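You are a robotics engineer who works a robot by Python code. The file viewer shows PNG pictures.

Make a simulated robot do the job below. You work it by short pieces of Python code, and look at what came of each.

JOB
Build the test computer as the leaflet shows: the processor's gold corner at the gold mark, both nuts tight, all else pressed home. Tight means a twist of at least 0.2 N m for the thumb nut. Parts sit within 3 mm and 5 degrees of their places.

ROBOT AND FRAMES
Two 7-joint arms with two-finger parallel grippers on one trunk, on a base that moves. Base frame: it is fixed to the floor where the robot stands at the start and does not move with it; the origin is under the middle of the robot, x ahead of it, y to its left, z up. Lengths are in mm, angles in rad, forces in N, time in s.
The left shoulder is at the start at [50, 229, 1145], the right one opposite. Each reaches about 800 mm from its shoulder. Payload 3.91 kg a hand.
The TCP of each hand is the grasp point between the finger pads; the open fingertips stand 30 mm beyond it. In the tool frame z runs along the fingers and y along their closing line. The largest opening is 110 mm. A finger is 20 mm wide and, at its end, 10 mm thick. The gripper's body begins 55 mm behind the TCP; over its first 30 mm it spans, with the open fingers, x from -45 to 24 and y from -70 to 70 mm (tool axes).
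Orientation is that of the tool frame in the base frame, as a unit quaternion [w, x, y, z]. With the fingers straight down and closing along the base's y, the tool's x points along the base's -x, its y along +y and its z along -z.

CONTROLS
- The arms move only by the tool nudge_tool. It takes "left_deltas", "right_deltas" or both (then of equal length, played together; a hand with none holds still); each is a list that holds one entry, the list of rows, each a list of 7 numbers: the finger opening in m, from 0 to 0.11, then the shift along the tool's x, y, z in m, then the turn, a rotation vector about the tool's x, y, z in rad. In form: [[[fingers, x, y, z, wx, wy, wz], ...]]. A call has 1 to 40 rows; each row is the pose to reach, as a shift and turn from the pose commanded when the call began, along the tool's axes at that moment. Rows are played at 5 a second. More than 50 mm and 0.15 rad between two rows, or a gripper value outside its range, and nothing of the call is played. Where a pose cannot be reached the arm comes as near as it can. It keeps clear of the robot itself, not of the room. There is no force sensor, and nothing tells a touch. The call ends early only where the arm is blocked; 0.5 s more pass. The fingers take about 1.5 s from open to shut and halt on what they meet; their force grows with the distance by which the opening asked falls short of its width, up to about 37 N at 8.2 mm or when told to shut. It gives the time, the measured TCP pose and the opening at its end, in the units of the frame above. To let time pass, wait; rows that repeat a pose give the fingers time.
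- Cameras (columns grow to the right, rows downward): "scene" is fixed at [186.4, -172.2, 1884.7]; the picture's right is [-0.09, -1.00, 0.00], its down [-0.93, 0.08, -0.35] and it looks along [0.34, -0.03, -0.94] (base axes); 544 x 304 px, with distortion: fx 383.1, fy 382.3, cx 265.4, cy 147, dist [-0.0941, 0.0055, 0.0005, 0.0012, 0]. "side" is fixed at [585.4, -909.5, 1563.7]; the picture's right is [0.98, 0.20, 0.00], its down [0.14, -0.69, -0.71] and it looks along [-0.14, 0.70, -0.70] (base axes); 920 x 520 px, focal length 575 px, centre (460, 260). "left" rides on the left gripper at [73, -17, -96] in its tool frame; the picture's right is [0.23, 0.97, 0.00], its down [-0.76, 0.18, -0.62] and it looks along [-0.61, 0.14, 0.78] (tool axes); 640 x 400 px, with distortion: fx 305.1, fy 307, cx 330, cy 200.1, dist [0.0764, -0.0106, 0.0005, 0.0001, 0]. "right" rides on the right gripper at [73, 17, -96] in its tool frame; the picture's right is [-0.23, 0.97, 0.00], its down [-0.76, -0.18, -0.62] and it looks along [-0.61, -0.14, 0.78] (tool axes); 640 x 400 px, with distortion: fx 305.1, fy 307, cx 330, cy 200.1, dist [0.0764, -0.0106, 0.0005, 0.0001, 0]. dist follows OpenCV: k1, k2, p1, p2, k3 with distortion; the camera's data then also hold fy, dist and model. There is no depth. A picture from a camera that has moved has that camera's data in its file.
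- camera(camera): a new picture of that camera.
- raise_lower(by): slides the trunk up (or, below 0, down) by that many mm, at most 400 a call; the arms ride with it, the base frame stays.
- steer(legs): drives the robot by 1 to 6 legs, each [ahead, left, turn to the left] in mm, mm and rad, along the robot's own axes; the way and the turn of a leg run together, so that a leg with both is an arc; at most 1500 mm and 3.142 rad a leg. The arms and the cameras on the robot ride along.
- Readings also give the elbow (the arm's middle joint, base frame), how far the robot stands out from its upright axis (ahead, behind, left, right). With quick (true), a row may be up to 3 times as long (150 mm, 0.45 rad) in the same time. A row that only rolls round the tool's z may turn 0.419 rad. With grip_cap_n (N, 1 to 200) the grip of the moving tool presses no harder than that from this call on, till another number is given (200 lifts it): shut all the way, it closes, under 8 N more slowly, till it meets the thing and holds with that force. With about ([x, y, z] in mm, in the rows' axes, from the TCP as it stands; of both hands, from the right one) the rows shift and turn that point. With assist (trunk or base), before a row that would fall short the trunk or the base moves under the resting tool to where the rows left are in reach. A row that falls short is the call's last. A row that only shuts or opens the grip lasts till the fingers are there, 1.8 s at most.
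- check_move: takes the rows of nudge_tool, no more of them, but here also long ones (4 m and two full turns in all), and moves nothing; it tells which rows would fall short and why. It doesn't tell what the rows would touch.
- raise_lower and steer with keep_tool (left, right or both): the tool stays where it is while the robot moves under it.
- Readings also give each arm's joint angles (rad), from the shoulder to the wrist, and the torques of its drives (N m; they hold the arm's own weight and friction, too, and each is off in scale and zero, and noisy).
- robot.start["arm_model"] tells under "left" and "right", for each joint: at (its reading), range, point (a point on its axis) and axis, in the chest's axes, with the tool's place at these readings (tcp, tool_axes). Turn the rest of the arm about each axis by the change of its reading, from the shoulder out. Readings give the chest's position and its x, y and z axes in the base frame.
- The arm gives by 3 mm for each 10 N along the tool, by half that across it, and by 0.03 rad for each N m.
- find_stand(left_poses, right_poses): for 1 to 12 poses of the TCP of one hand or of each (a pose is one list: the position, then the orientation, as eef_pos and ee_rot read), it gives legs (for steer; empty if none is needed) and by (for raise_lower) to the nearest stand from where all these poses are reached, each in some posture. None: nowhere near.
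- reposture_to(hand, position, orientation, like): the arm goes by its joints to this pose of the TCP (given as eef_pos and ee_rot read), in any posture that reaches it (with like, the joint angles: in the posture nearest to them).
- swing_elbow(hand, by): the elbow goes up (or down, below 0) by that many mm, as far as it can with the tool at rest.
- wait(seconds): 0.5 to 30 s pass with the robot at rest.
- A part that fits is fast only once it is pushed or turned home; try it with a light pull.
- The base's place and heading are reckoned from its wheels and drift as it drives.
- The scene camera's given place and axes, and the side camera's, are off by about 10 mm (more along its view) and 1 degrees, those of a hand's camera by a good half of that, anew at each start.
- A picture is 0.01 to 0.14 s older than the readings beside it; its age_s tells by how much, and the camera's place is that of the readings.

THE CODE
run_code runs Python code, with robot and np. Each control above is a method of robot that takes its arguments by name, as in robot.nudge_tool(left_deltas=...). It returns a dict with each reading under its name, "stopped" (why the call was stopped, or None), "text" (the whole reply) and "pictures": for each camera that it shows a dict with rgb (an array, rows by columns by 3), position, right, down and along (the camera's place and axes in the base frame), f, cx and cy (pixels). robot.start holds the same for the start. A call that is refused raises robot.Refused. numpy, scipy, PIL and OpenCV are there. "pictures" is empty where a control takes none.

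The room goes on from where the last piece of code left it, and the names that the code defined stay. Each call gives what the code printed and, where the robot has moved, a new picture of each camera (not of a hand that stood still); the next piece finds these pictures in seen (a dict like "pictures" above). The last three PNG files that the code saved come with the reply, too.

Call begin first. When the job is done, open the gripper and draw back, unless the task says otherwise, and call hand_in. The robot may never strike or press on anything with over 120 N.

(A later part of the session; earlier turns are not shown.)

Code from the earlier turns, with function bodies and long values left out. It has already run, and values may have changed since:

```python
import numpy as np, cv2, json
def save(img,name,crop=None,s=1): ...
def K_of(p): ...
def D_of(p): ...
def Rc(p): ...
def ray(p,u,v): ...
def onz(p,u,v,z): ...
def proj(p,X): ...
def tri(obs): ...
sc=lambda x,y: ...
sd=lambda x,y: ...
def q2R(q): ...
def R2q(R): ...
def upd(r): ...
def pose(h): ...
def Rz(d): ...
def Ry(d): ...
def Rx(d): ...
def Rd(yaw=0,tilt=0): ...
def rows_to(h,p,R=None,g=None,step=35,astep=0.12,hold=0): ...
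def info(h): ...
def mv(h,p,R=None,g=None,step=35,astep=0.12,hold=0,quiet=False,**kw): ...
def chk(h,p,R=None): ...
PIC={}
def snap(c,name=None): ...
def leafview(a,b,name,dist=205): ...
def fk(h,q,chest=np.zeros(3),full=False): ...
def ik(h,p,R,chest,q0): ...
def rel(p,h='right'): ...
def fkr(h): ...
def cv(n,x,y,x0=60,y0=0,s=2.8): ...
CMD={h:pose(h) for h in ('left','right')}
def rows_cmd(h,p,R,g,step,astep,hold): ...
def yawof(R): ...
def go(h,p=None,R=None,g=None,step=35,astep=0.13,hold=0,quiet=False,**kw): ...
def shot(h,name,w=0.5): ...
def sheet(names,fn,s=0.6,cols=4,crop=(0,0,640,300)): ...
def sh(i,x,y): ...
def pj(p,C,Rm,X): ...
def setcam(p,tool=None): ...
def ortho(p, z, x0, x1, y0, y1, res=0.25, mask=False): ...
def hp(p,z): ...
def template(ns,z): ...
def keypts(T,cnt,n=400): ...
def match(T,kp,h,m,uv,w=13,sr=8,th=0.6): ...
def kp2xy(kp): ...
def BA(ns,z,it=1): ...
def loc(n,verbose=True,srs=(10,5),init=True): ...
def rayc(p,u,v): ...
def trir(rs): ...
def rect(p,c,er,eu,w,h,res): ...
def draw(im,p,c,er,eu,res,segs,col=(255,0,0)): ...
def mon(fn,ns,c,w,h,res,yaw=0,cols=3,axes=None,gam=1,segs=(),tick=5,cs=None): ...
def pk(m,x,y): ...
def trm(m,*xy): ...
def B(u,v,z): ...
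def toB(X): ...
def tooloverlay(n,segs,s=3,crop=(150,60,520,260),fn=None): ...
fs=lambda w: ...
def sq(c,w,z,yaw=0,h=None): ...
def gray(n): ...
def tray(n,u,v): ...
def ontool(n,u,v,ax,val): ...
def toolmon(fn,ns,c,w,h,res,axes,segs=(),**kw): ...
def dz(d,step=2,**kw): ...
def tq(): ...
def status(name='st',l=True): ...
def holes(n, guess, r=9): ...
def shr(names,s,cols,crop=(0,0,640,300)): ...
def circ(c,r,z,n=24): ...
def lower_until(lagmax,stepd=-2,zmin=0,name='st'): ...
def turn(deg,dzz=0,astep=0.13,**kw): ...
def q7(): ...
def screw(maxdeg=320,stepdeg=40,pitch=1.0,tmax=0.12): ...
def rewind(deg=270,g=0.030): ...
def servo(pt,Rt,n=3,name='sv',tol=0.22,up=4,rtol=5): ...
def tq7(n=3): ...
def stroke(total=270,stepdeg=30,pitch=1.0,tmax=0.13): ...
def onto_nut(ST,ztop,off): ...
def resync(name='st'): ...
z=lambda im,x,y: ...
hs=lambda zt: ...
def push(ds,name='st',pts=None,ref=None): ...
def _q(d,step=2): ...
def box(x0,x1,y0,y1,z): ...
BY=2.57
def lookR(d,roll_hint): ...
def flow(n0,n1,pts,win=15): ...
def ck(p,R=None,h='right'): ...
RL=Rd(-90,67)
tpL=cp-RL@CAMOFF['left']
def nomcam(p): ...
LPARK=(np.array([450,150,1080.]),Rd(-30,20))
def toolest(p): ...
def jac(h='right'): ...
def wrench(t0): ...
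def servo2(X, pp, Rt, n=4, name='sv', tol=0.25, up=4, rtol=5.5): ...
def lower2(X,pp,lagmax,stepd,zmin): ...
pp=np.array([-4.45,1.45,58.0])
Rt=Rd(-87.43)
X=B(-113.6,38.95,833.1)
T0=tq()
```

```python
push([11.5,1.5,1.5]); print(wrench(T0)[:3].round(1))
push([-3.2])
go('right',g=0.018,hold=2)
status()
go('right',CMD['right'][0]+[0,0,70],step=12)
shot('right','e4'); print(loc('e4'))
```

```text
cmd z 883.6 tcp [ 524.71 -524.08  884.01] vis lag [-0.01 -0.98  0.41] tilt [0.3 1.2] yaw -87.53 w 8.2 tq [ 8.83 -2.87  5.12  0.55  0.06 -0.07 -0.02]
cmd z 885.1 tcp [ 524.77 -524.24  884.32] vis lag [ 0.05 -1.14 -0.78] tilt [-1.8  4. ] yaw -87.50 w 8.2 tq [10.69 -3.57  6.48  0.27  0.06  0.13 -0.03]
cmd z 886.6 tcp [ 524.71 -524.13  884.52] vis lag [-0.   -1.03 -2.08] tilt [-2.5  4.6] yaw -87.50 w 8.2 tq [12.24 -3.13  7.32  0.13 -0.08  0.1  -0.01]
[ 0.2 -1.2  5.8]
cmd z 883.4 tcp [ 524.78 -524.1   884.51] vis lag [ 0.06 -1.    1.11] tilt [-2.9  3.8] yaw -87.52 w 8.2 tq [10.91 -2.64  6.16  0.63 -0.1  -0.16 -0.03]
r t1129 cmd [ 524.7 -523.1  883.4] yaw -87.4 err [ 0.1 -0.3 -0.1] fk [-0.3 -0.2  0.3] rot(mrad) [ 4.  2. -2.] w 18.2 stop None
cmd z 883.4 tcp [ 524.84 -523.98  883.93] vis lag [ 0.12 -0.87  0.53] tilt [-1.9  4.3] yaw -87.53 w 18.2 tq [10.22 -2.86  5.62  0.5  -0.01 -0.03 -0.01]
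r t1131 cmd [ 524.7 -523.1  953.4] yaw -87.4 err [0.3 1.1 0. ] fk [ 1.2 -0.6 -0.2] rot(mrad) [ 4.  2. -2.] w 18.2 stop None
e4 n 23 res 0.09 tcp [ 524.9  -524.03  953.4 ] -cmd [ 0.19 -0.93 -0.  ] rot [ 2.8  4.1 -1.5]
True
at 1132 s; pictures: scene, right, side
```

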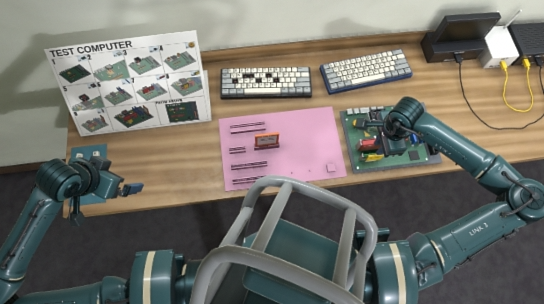

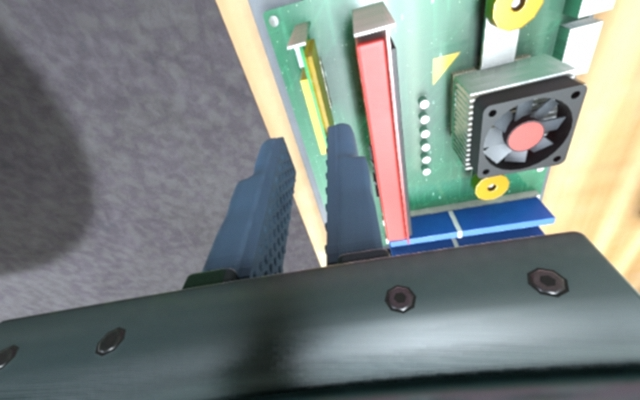

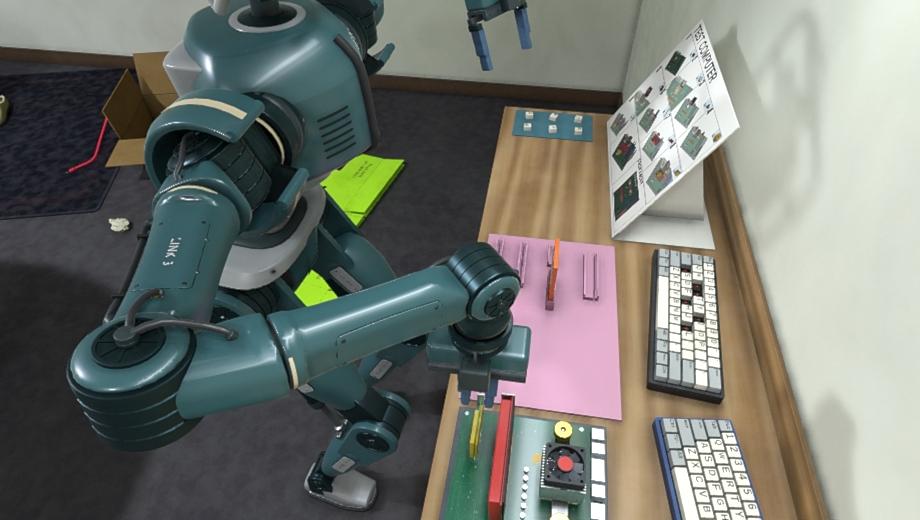

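```python
D=B(-82.1,-166.75,840.4); print(D)
Rk=Rd(-177.43)
go('right',[530,-560,990],Rd(-120),g=0.08)
go('right',[D[0],D[1],990],Rk)
for n,p,R in [('j0',D+[-60,24,100],Rd(-177.43,-20)),('j1',D+[-20,24,90],Rk),('j2',D+[0,0,100],Rk)]:
    if ck(p,R):
        go('right',p,R,step=20); shot('right',n); print(loc(n))
sheet([n for n in ['j0','j1','j2'] if n in PIC],'s.png',s=1,cols=2)
```

```text
[ 567.2  -732.67  840.4 ]
r t1133 cmd [ 530. -560.  990.] yaw -120.0 err [-1.2 -0.5 -1.2] fk [ 1.5 -0.2 -0.5] rot(mrad) [3. 2. 0.] w 80.1 stop None
r t1135 cmd [ 567.2 -732.7  990. ] yaw -177.4 err [ 1.2 -2.6  0.6] fk [ 0.6 -0.8 -0.3] rot(mrad) [ 2.  0. -1.] w 80.1 stop None
every row is in reach
r t1137 cmd [ 507.2 -708.7  940.4] yaw -177.4 err [-0.1 -0.3 -0.6] fk [-1.  -0.5 -1.2] rot(mrad) [ 1. -1. -2.] w 80.1 stop None
j0 n 37 res 0.08 tcp [ 507.07 -708.69  940.1 ] -cmd [-0.13 -0.02 -0.3 ] rot [-2.4 -0.6 -4.1]
True
every row is in reach
r t1138 cmd [ 547.2 -708.7  930.4] yaw -177.4 err [-0.8  0.6 -0.4] fk [-1.5 -0.8 -0.8] rot(mrad) [-2. -0. -3.] w 80.1 stop None
j1 n 34 res 0.10 tcp [ 547.17 -708.7   930.78] -cmd [-0.03 -0.04  0.38] rot [-2.   0.2 -2.3]
True
every row is in reach
r t1140 cmd [ 567.2 -732.7  940.4] yaw -177.4 err [0.4 0.2 0.1] fk [-0.8 -0.1 -0.4] rot(mrad) [ 0.  0. -3.] w 80.1 stop None
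j2 n 36 res 0.06 tcp [ 566.56 -732.62  941.35] -cmd [-0.64  0.04  0.95] rot [-1.1 -1.2 -2.7]
True
at 1140 s; pictures: scene, right, side, s.png
```

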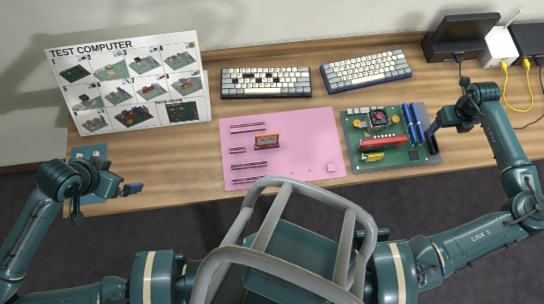

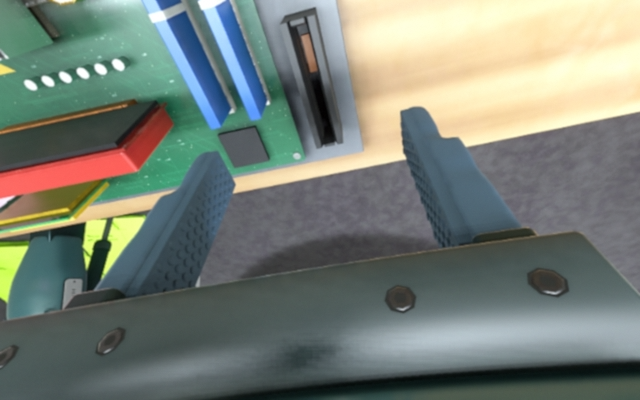

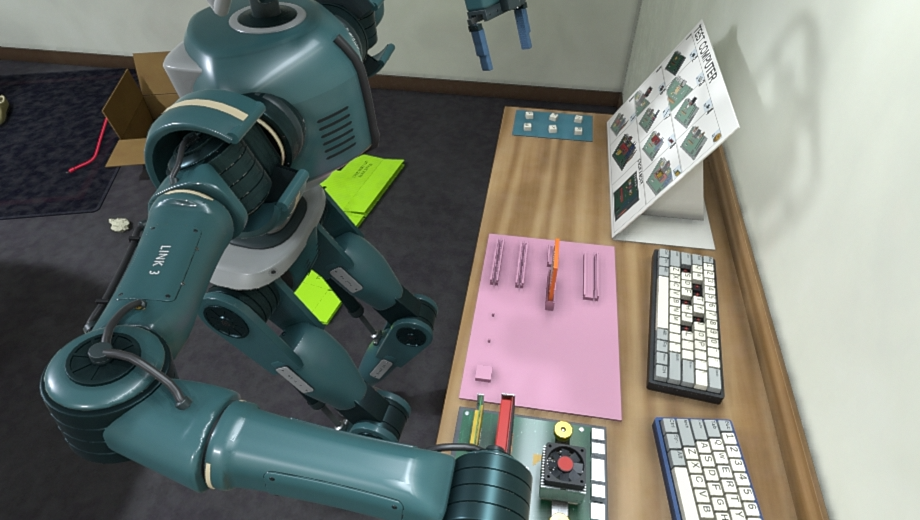

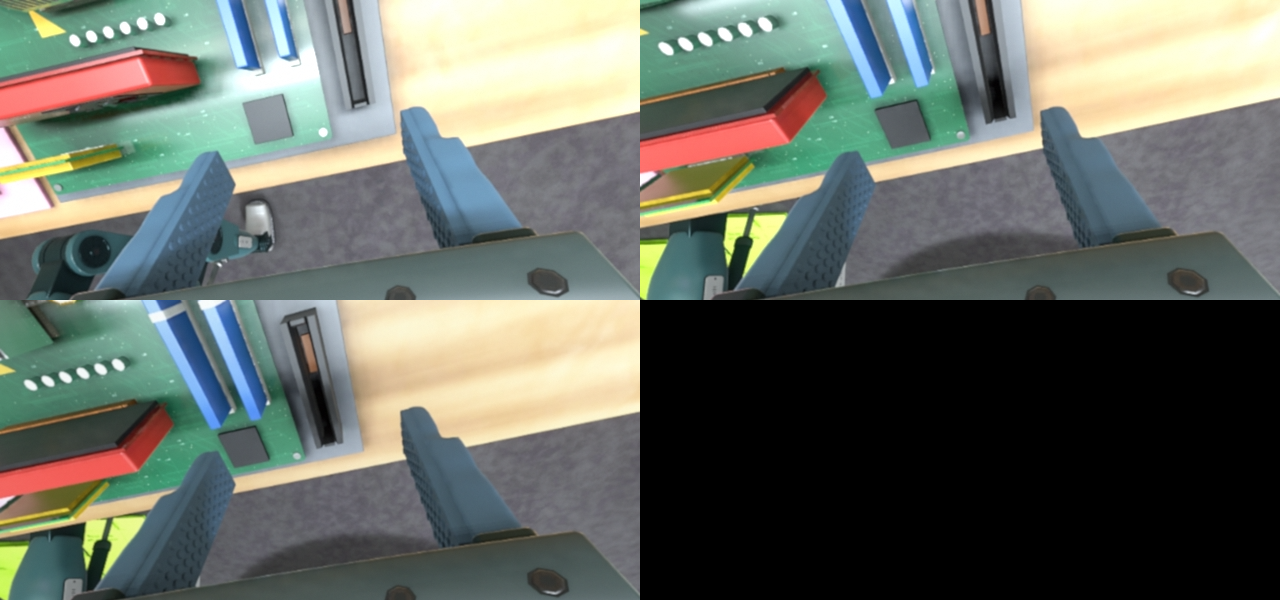

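```python
for n,p,R in [('j3',D+[-5,24,85],Rd(-177.43,-25)),('j4',D+[15,10,75],Rd(-177.43,-10))]:
    if ck(p,R):
        go('right',p,R,step=20); shot('right',n); print(loc(n))
mon('d.png',['j0','j2','j3','j4'],D,100,34,0.11,cols=2,axes=(Rz(BY)@[1,0,0],Rz(BY)@[0,1,0]),gam=0.55)
```

```text
every row is in reach
r t1142 cmd [ 562.2 -708.7  925.4] yaw -177.4 err [-1.5 -0.   0.2] fk [-0.8 -0.9 -0.9] rot(mrad) [-2. -3. -0.] w 80.1 stop None
j3 n 35 res 0.07 tcp [ 562.36 -708.81  925.58] -cmd [ 0.16 -0.14  0.18] rot [-3.  -1.5 -2.7]
True
every row is in reach
r t1143 cmd [ 582.2 -722.7  915.4] yaw -177.4 err [-1.1  0.3  1.1] fk [-0.3  0.7  0. ] rot(mrad) [2. 2. 1.] w 80.1 stop None
j4 n 24 res 0.07 tcp [ 581.78 -722.23  916.56] -cmd [-0.42  0.43  1.16] rot [-1.3 -1.9 -1.1]
True
at 1143 s; pictures: scene, right, side, d.png
```

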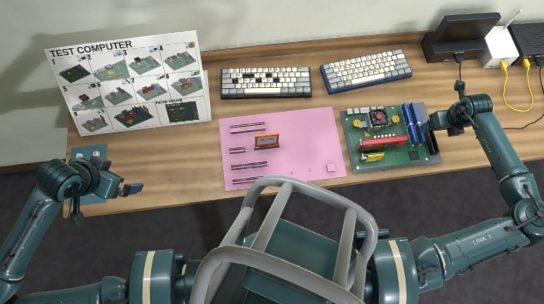

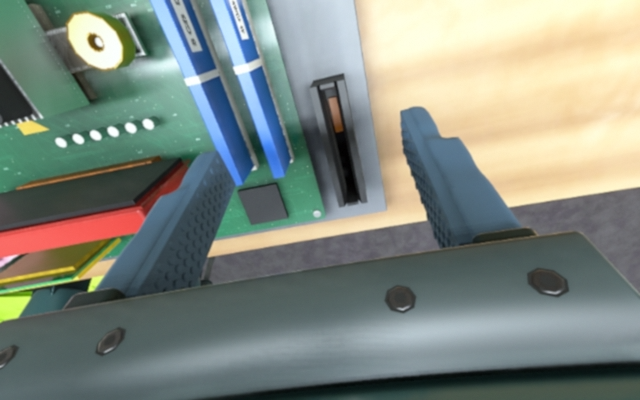

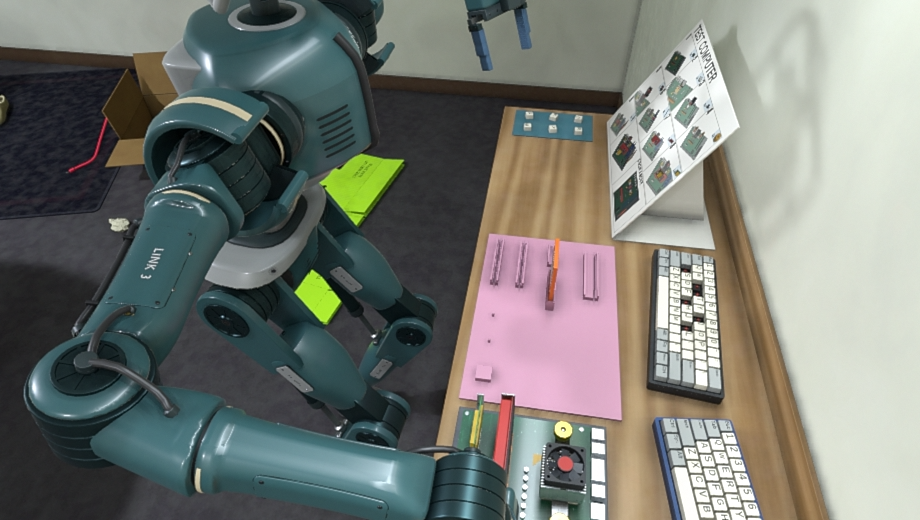

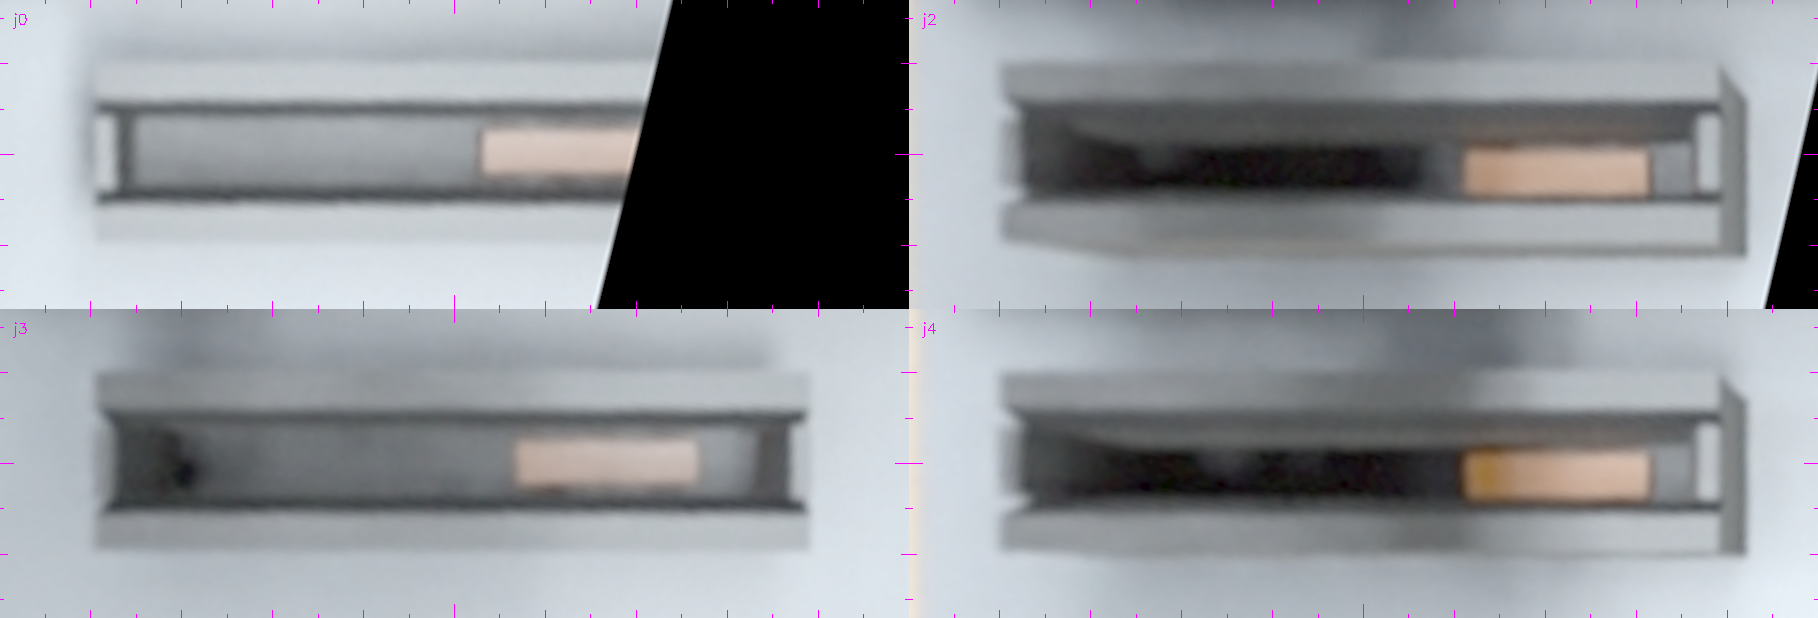

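```python
for pts in [[(481,127),(1465,149),(516,440),(1464,452)],[(1649,150),(698,440),(1649,452)]]:
    Y,e=trm('d',*pts); print(toB(Y),e)
D=B(-82.35,-166.55,840.4)
go('right',[D[0],D[1],1000],Rk)
go('right',[590,-400,1020],Rd(-130))
Rt=Rd(-87.43)
go('right',[599.2,-219,1020],Rt,g=0.05)
for n,p,R in [('o0',[575,-222,975],Rd(-87.43,-25)),('o1',[610,-215,965],Rd(-87.43,-5)),('o2',[599.2,-219,955],Rt)]:
    p=np.array(p,float)
    if ck(p,R):
        go('right',p,R,step=20); setcam(shot('right',n))
mon('a.png',['o0','o1','o2'],[599.2,-219,907],100,34,0.12,cols=2)
```

```text
[ -76.33 -163.88  821.73] [0.14, 0.17, 0.14, 0.2]
[ -54.26 -163.91  820.62] [0.1, 0.12, 0.05]
r t1144 cmd [ 566.9 -732.5 1000. ] yaw -177.4 err [-0.3 -0.2  0. ] fk [-1.2  0.6  0.9] rot(mrad) [ 0. -2. -3.] w 80.1 stop None
r t1147 cmd [ 590. -400. 1020.] yaw -130.0 err [0.3 0.4 0.8] fk [0.3 0.4 1. ] rot(mrad) [-5.  2. -4.] w 80.1 stop None
r t1149 cmd [ 599.2 -219.  1020. ] yaw -87.4 err [-0.6 -0.7  0.1] fk [-0.7 -0.3  0.5] rot(mrad) [ 4. -1.  0.] w 49.7 stop None
every row is in reach
r t1150 cmd [ 575. -222.  975.] yaw -87.4 err [-0.1 -2.7  0.4] fk [ 1.3 -2.6  1.2] rot(mrad) [ 2. -8. -3.] w 49.7 stop None
every row is in reach
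r t1152 cmd [ 610. -215.  965.] yaw -87.4 err [-0.5  0.2  0.5] fk [-0.2 -1.2  0.8] rot(mrad) [ 3. -2.  0.] w 49.7 stop None
every row is in reach
r t1153 cmd [ 599.2 -219.   955. ] yaw -87.4 err [ 0.4 -1.4 -0.8] fk [ 0.7 -2.3  0.1] rot(mrad) [ 6.  0. -2.] w 49.7 stop None
at 1153 s; pictures: scene, right, side, a.png
```

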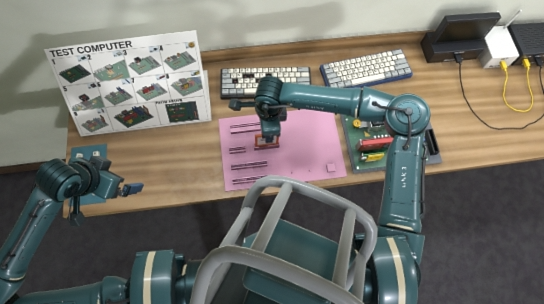

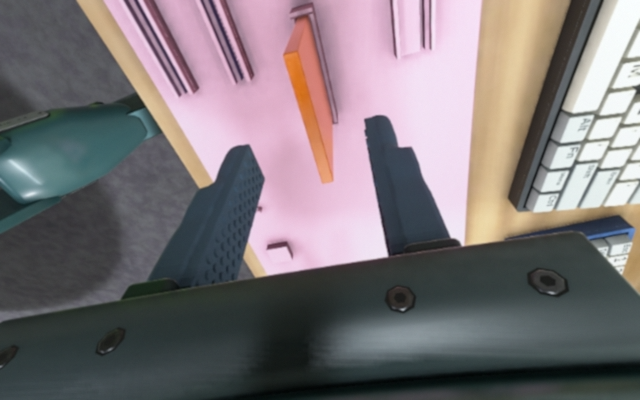

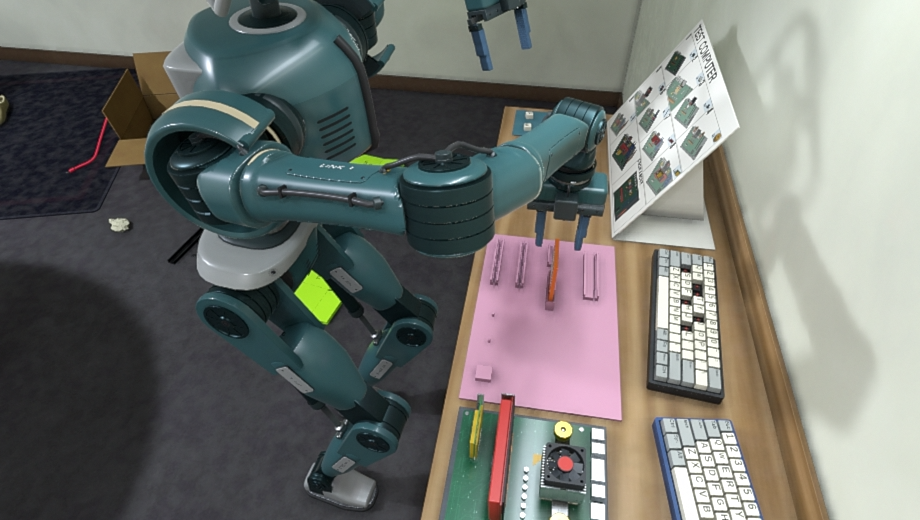

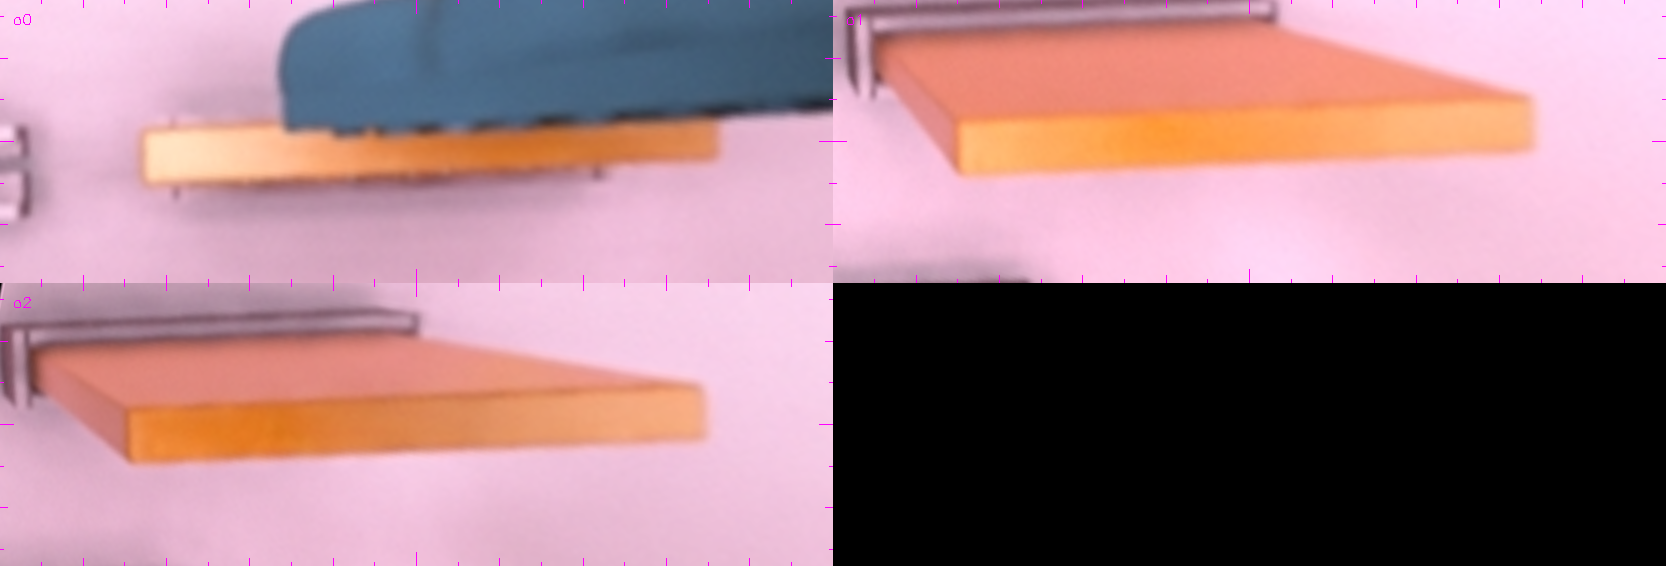

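```python
go('right',[599.2,-218.5,911],Rt,step=10)
p=shot('right','g1'); setcam(p); print(p['T'][0])
zt=p['T'][0][2]-907
toolmon('b.png',['g1'],[0,0,zt],100,30,0.1,([-1,0,0],[0,1,0]),segs=[box(-35,35,-3.25,3.75,zt)],cols=1)
```

```text
r t1154 cmd [ 599.2 -218.5  911. ] yaw -87.4 err [ 0.8 -1.5 -0.6] fk [ 1.1 -0.9 -1.6] rot(mrad) [ 6.  0. -2.] w 49.7 stop None
[ 599.2  -219.21  910.97]
at 1155 s; pictures: scene, right, side, b.png
```

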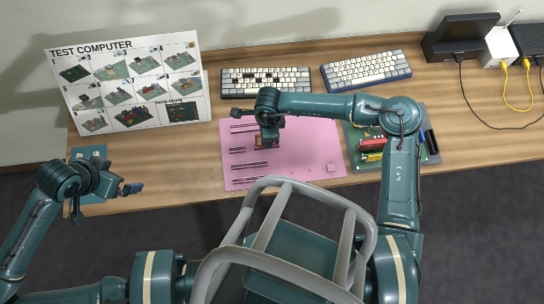

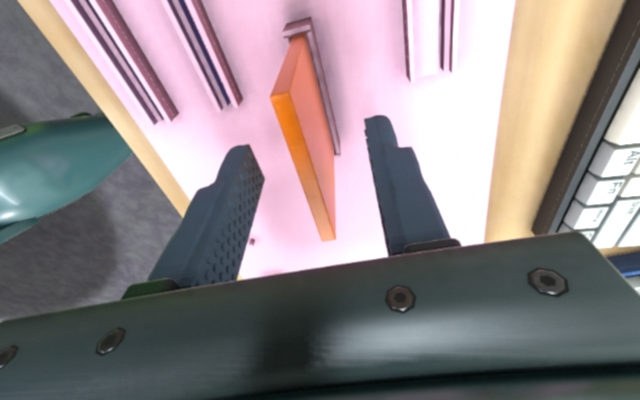

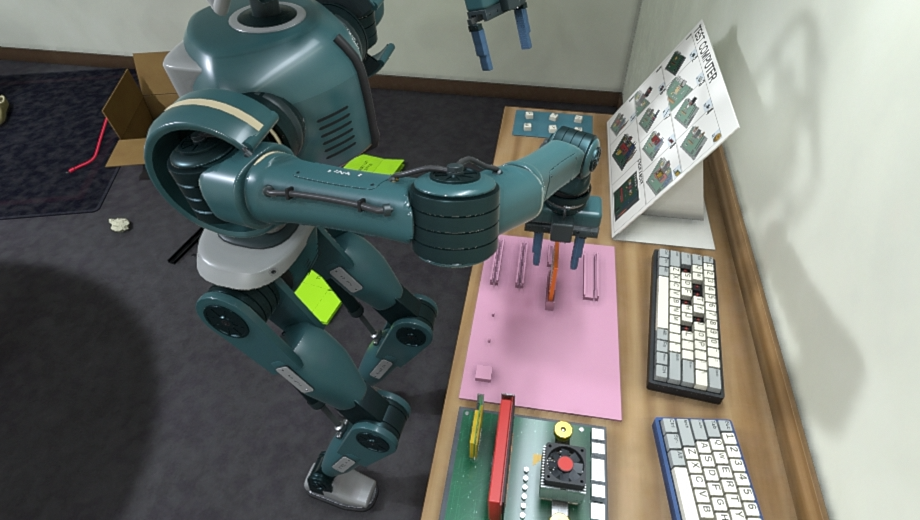

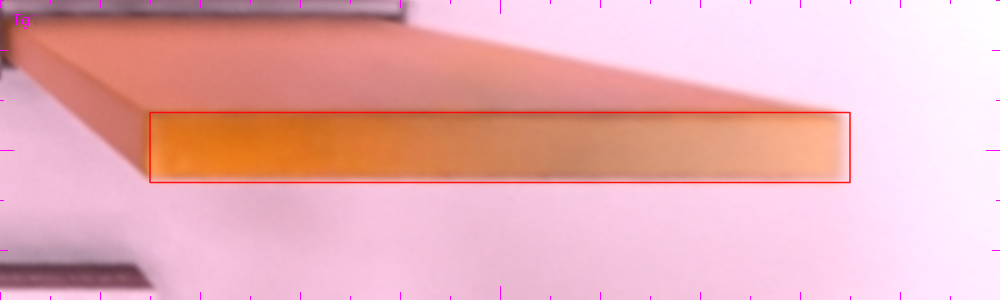

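```python
go('right',g=0.0,hold=2)
p=shot('right','g2'); setcam(p); print(p['T'][0],p['w'])
go('right',[599.2,-218.5,941],Rt,step=4)
p=shot('right','a0'); setcam(p); print(p['T'][0],p['w'])
go('right',[599.2,-218.5,1050],Rt,step=20)
go('right',[510,-290,1050],Rd(-180))
go('left',tpL,RL)
p=shot('left','l3',1.0); nomcam(p); p['C']=p['position']+np.array([0,-9.8,0])
q=shot('right','a1'); setcam(q); print(q['T'][0],q['w'])
mon('c.png',['l3'],[510,-286.8,990],110,125,0.13,axes=([-1,0,0],[0,0,1]),cols=1)
toolmon('b.png',['g2','a0','a1'],[10,5,5],100,30,0.1,([-1,0,0],[0,1,0]),segs=[box(-35,35,-3.25,3.75,5),box(-35,35,-3.25,3.75,105)],cols=1)
```

```text
r t1156 cmd [ 599.2 -218.5  911. ] yaw -87.4 err [ 0.7 -1.6 -0.5] fk [ 0.3 -0.7 -1.7] rot(mrad) [ 6.  0. -2.] w 6.0 stop None
[ 599.24 -219.24  911.  ] 6.0
r t1159 cmd [ 599.2 -218.5  941. ] yaw -87.4 err [-0.6 -1.5 -1.2] fk [ 0.4 -0.  -0.8] rot(mrad) [ 6.  3. -2.] w 6.0 stop None
[ 599.15 -219.14  941.03] 6.0
r t1161 cmd [ 599.2 -218.5 1050. ] yaw -87.4 err [-0.7 -0.4 -0.2] fk [ 0.2 -0.1 -0.5] rot(mrad) [ 6.  3. -2.] w 6.0 stop None
r t1164 cmd [ 510. -290. 1050.] yaw -180.0 err [ 0.8 -0.7 -0.1] fk [-0.   0.8  1. ] rot(mrad) [ 2.  8. -4.] w 6.0 stop None
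l t1167 cmd [ 517.  -181.9  994.7] yaw -90.0 err [-2.  -0.2  0.4] fk [-1.5 -0.6  0.7] rot(mrad) [-2.  0. -5.] w 110.1 stop None
[ 509.91 -290.74 1049.93] 6.0
at 1168 s; pictures: scene, right, left, side, c.png, b.png
```

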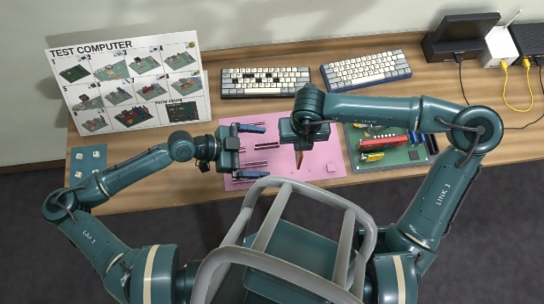

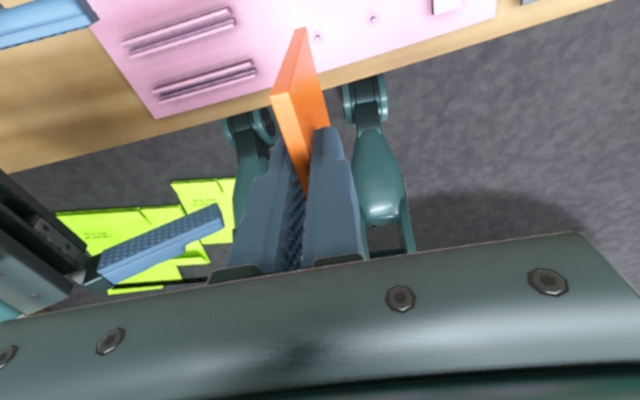

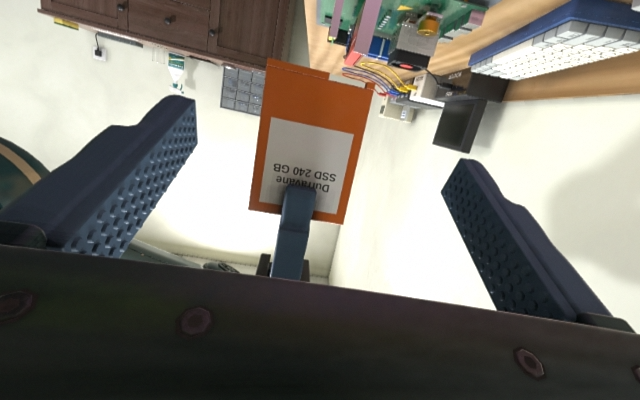

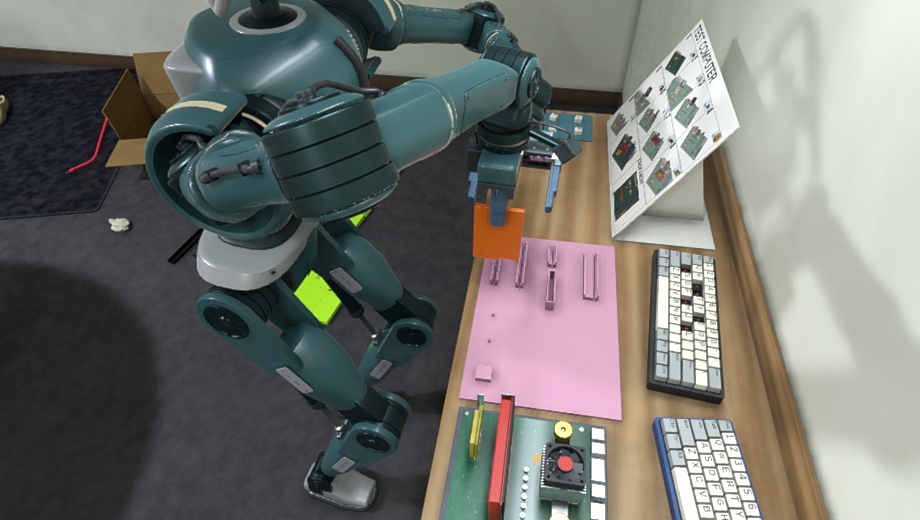

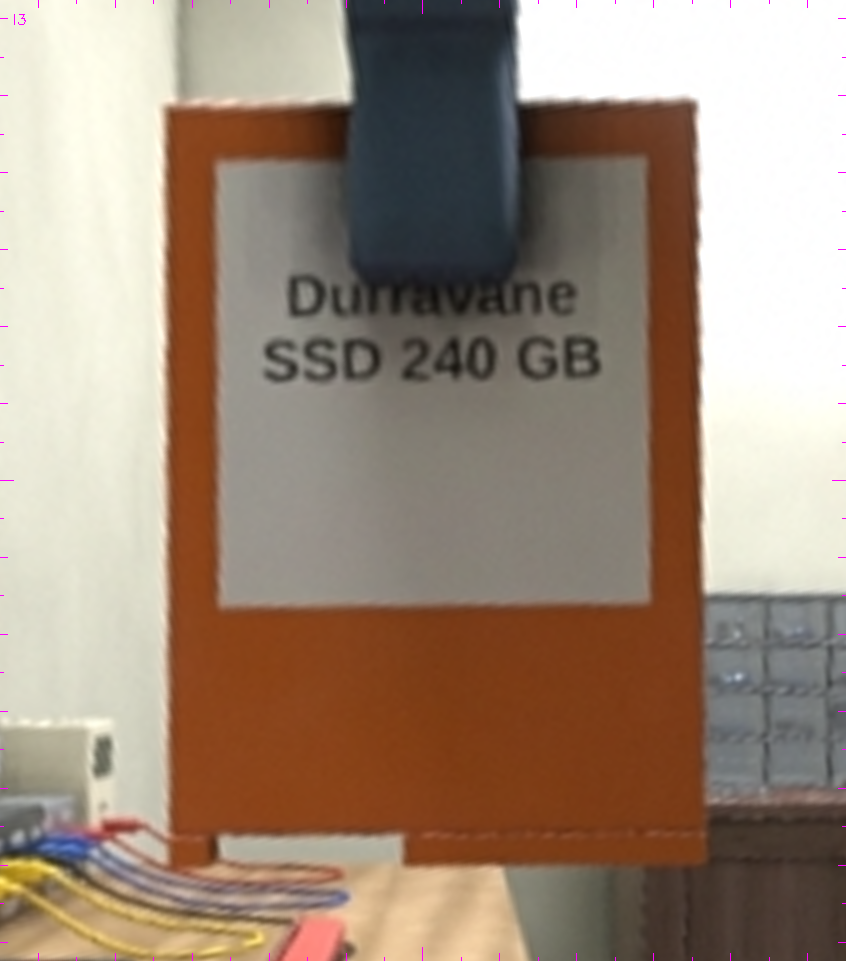

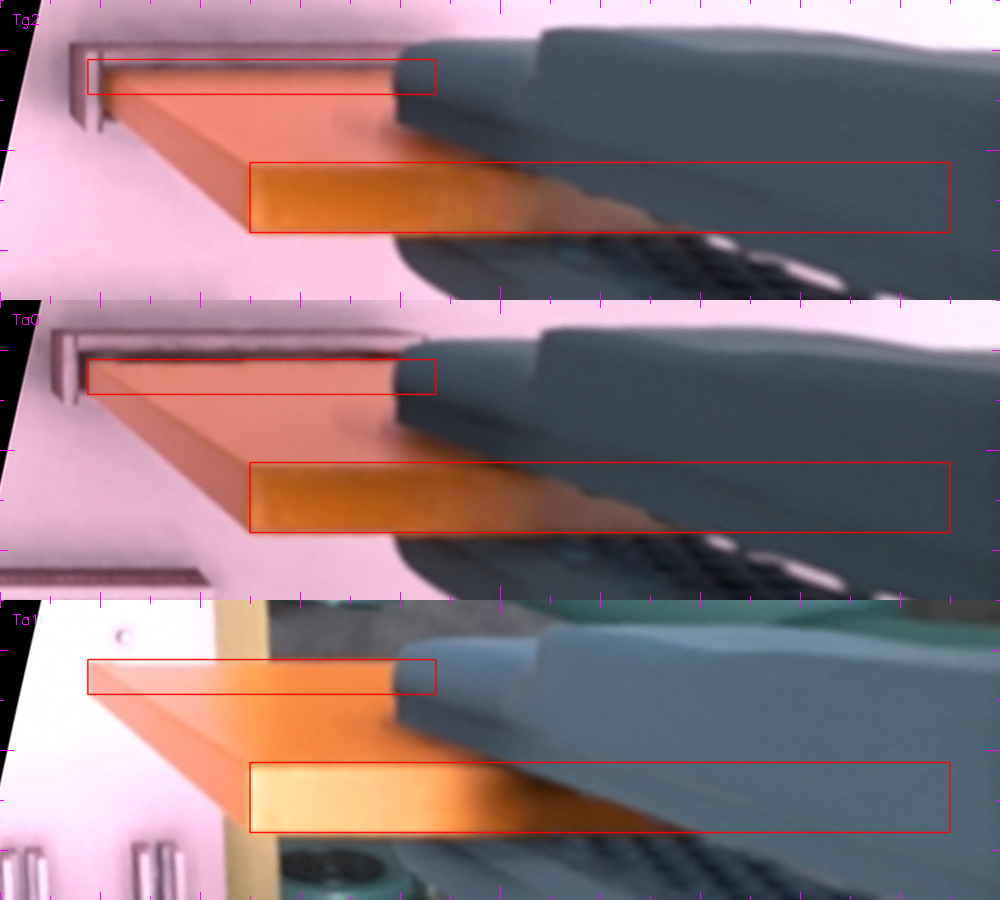

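```python
go('left',*LPARK)
pp=np.array([0.0,0.15,105.0]); Rt=Rd(-177.43); X=D.copy()
tc=X-Rt@pp; print(tc)
go('right',[tc[0],tc[1],1050],Rt)
go('right',[tc[0],tc[1],tc[2]+25],Rt,step=15)
shot('right','k10'); print(loc('k10'))
dz(-19,step=6)
servo2(X+[0,0,6],pp,Rt,n=5,tol=0.25)
T0=tq()
toolmon('b.png',['a1','sv'],[10,5,105],110,40,0.11,([-1,0,0],[0,1,0]),segs=[box(-35,35,-3.25,3.75,5),box(-35,35,-3.35,3.65,105)],cols=1)
```

```text
l t1171 cmd [ 450.  150. 1080.] yaw -30.0 err [-1.5  1.8 -1.4] fk [-0.6  1.9 -0.3] rot(mrad) [-1. -2. -0.] w 110.1 stop None
[ 566.93 -732.33  945.4 ]
r t1174 cmd [ 566.9 -732.3 1050. ] yaw -177.4 err [ 1.8  0.6 -0.2] fk [ 0.4  1.2 -0.3] rot(mrad) [ 2.  2. -5.] w 6.0 stop None
r t1176 cmd [ 566.9 -732.3  970.4] yaw -177.4 err [-0.   0.3  0.3] fk [-0.1 -0.1 -1. ] rot(mrad) [-0.  2. -1.] w 6.0 stop None
k10 n 41 res 0.08 tcp [ 566.51 -732.99  970.84] -cmd [-0.42 -0.67  0.44] rot [-1.4 -0.  -1.3]
True
 servo err [ 0.31  0.2  -1.37] [ 1.7 -0.2  1.4]
 servo err [ 0.22  0.32 -1.48] [ 1.5 -0.3  1.3]
 servo err [ 0.01  0.42 -1.85] [ 1.7 -0.2  1.4]
 servo err [-0.11  0.11  0.08] [ 1.  -0.7  0.9]
at 1184 s; pictures: scene, right, left, side, b.png
```

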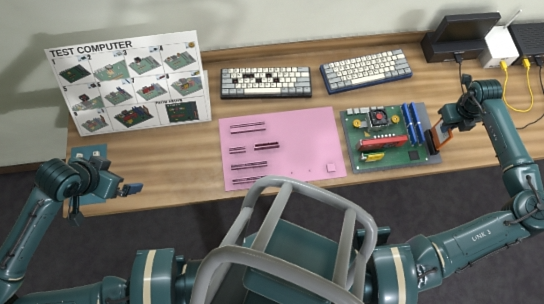

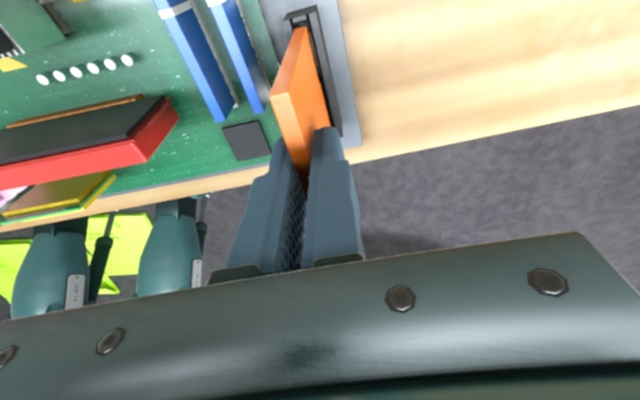

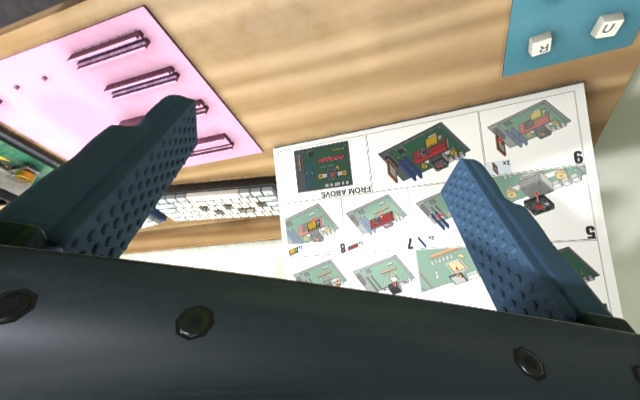

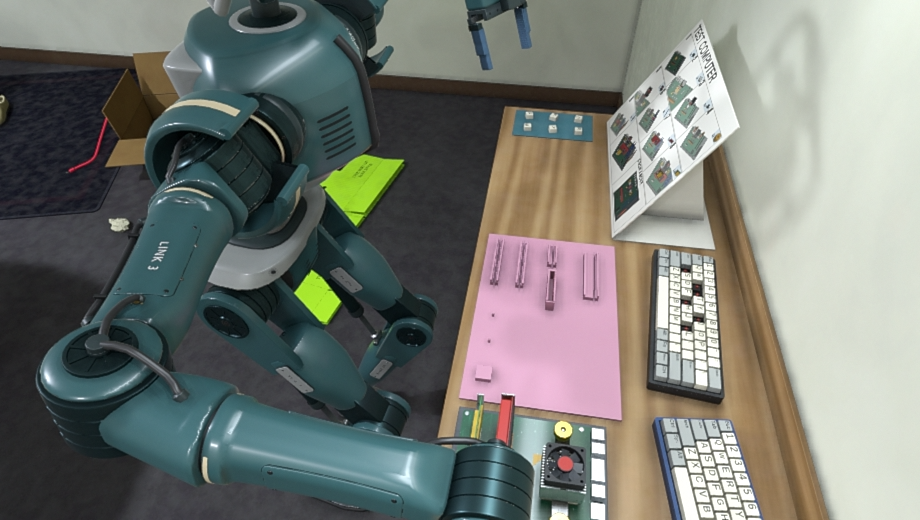

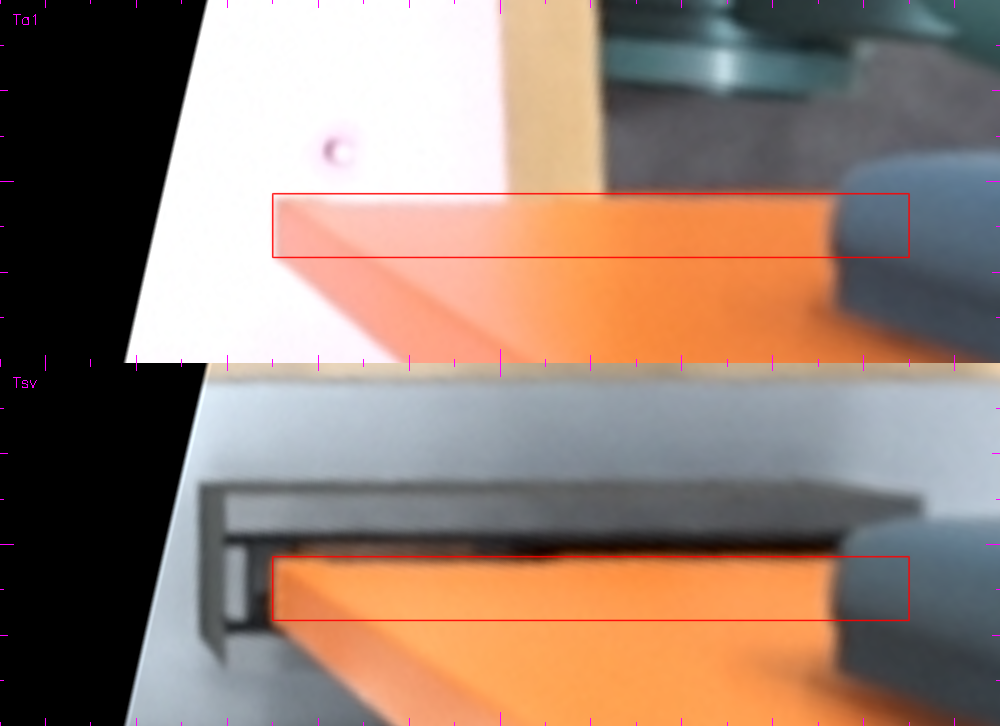

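```python
lower2(X,pp,4.0,-2.0,912)
PIC['e5']=PIC['st']
toolmon('b.png',['sv','e5'],[10,5,5],100,30,0.1,([-1,0,0],[0,1,0]),segs=[box(-35,35,-3.25,3.75,5)],cols=1)
```

```text
cmd z 947.6 tcp z 948.99 part off [ 0.05 -0.09  3.59] lag 1.44 rot [-0.9  0.3 -1.1] F [ 0.6 -0.4  0.3] 
cmd z 945.6 tcp z 946.14 part off [ 0.15 -0.1   0.74] lag 0.59 rot [-0.7  0.9 -0.9] F [0.1 0.2 0.2] 
cmd z 943.6 tcp z 944.59 part off [ 0.27 -0.26 -0.81] lag 1.04 rot [-0.6  1.6 -0.7] F [-1.5  0.   0.4] 
cmd z 941.6 tcp z 942.94 part off [ 0.35 -0.33 -2.46] lag 1.38 rot [-1.  -0.5 -0.7] F [ 0.4 -0.7  0.3] 
cmd z 939.6 tcp z 941.17 part off [ 0.51  0.74 -4.23] lag 1.61 rot [-0.7  0.3 -0.9] F [-1.  -0.6  0.3] 
cmd z 937.6 tcp z 939.03 part off [ 0.22  0.26 -6.37] lag 1.48 rot [-2.   1.5 -1.1] F [-3.  -0.3 -0.2] 
cmd z 935.6 tcp z 936.63 part off [ 0.3   0.17 -8.77] lag 1.08 rot [ 0.2  0.8 -0.6] F [-1.  -0.4  0.5] 
cmd z 933.6 tcp z 934.52 part off [  0.25   0.23 -10.88] lag 0.97 rot [-1.2  1.8 -0.8] F [-3.5 -0.2  0.2] 
cmd z 931.6 tcp z 932.81 part off [  0.19   0.15 -12.59] lag 1.26 rot [-1.   0.6 -1.1] F [-3.3 -0.2  0.8] 
cmd z 929.6 tcp z 930.53 part off [  0.17   0.08 -14.87] lag 0.98 rot [-0.5 -0.6 -1.2] F [-3.   0.   0.4] 
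cmd z 927.6 tcp z 928.81 part off [  0.19   0.12 -16.59] lag 1.26 rot [-0.5  0.9 -1. ] F [-2.4 -0.6  0.4] 
cmd z 925.6 tcp z 926.51 part off [  0.13   0.08 -18.89] lag 0.96 rot [-0.5  0.9 -1.4] F [-2.4 -1.  -0.1] 
cmd z 923.6 tcp z 925.05 part off [  0.19  -0.09 -20.35] lag 1.50 rot [-1.   0.3 -1.2] F [-3.9 -0.6  0.5] 
cmd z 921.6 tcp z 922.37 part off [  0.11  -0.02 -23.03] lag 0.82 rot [ 0.1 -0.1 -1.7] F [-4.1 -0.6  1.4] 
cmd z 919.6 tcp z 921.11 part off [ -0.36  -0.24 -24.29] lag 1.56 rot [-0.4 -3.2 -2. ] F [-1.1  0.5 -0.6] 
cmd z 917.6 tcp z 921.09 part off [ -0.37  -0.24 -24.31] lag 3.54 rot [-0.6 -3.4 -1.9] F [-3.6  2.  -4.2] 
cmd z 915.6 tcp z 921.10 part off [ -0.34  -0.23 -24.3 ] lag 5.55 rot [-1.1 -2.5 -1.6] F [-2.3  2.8 -8.5]
at 1202 s; pictures: scene, right, side, b.png
```

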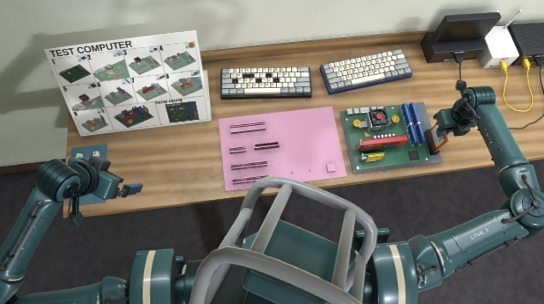

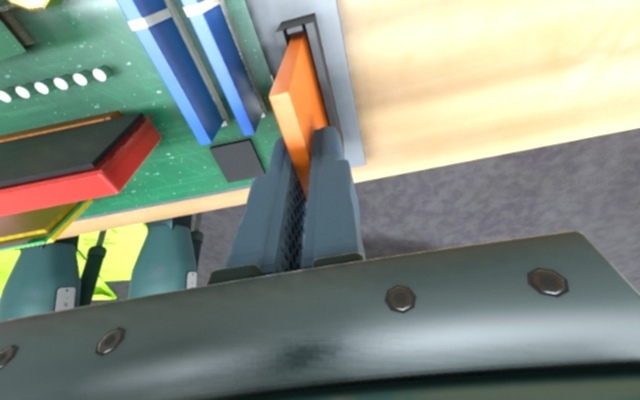

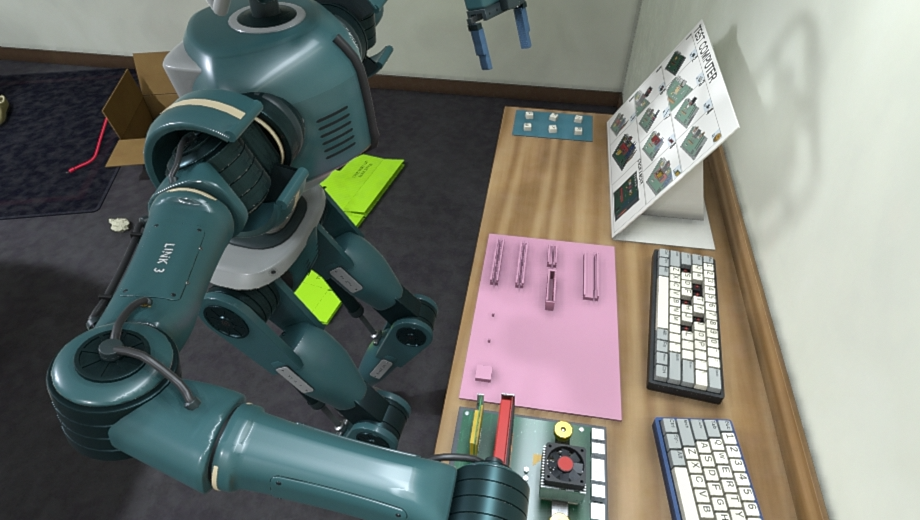

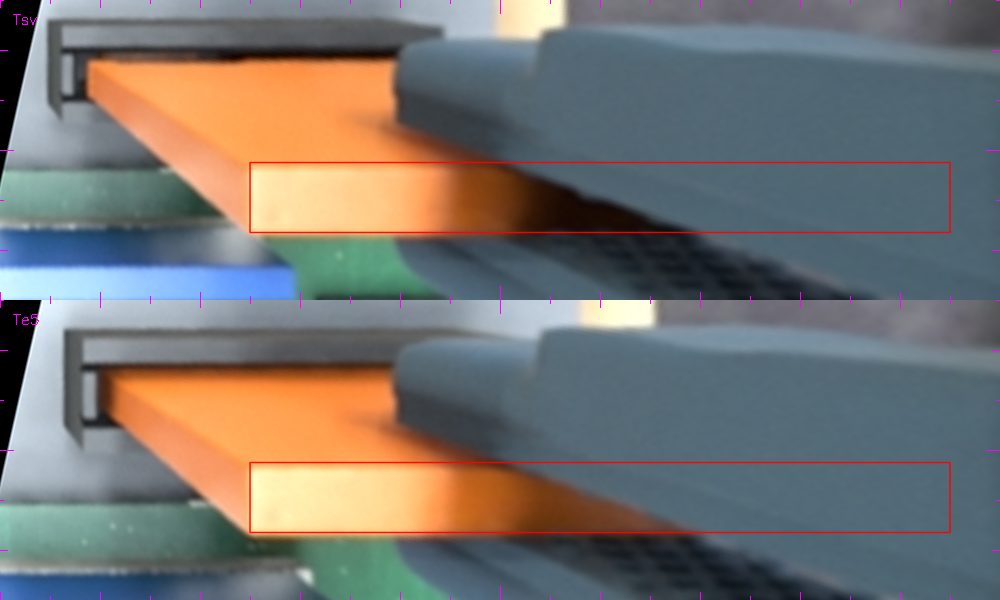

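```python
lower2(X,pp,13.0,-1.5,900)
PIC['e6']=PIC['st']
toolmon('b.png',['e5','e6'],[10,5,5],100,30,0.1,([-1,0,0],[0,1,0]),segs=[box(-35,35,-3.25,3.75,5)],cols=1)
```

```text
cmd z 914.1 tcp z 921.06 part off [ -0.4   -0.26 -24.34] lag 7.01 rot [-0.9 -3.3 -2.1] F [ -1.4   2.4 -10.8] 
cmd z 912.6 tcp z 920.95 part off [ -0.32  -0.3  -24.45] lag 8.40 rot [-1.8 -3.6 -1.7] F [ -3.    7.3 -14.7] 
cmd z 911.1 tcp z 920.92 part off [ -0.31  -0.34 -24.48] lag 9.86 rot [-1.7 -3.3 -1.8] F [ -2.5   8.1 -17.3] 
cmd z 909.6 tcp z 920.98 part off [ -0.28  -0.41 -24.42] lag 11.43 rot [-2.2 -3.  -1.8] F [  0.1   8.5 -21.6] 
cmd z 908.1 tcp z 921.06 part off [ -0.3   -0.44 -24.34] lag 13.01 rot [-2.5 -3.8 -2. ] F [  1.    6.1 -24.9]
at 1206 s; pictures: scene, side, b.png
```

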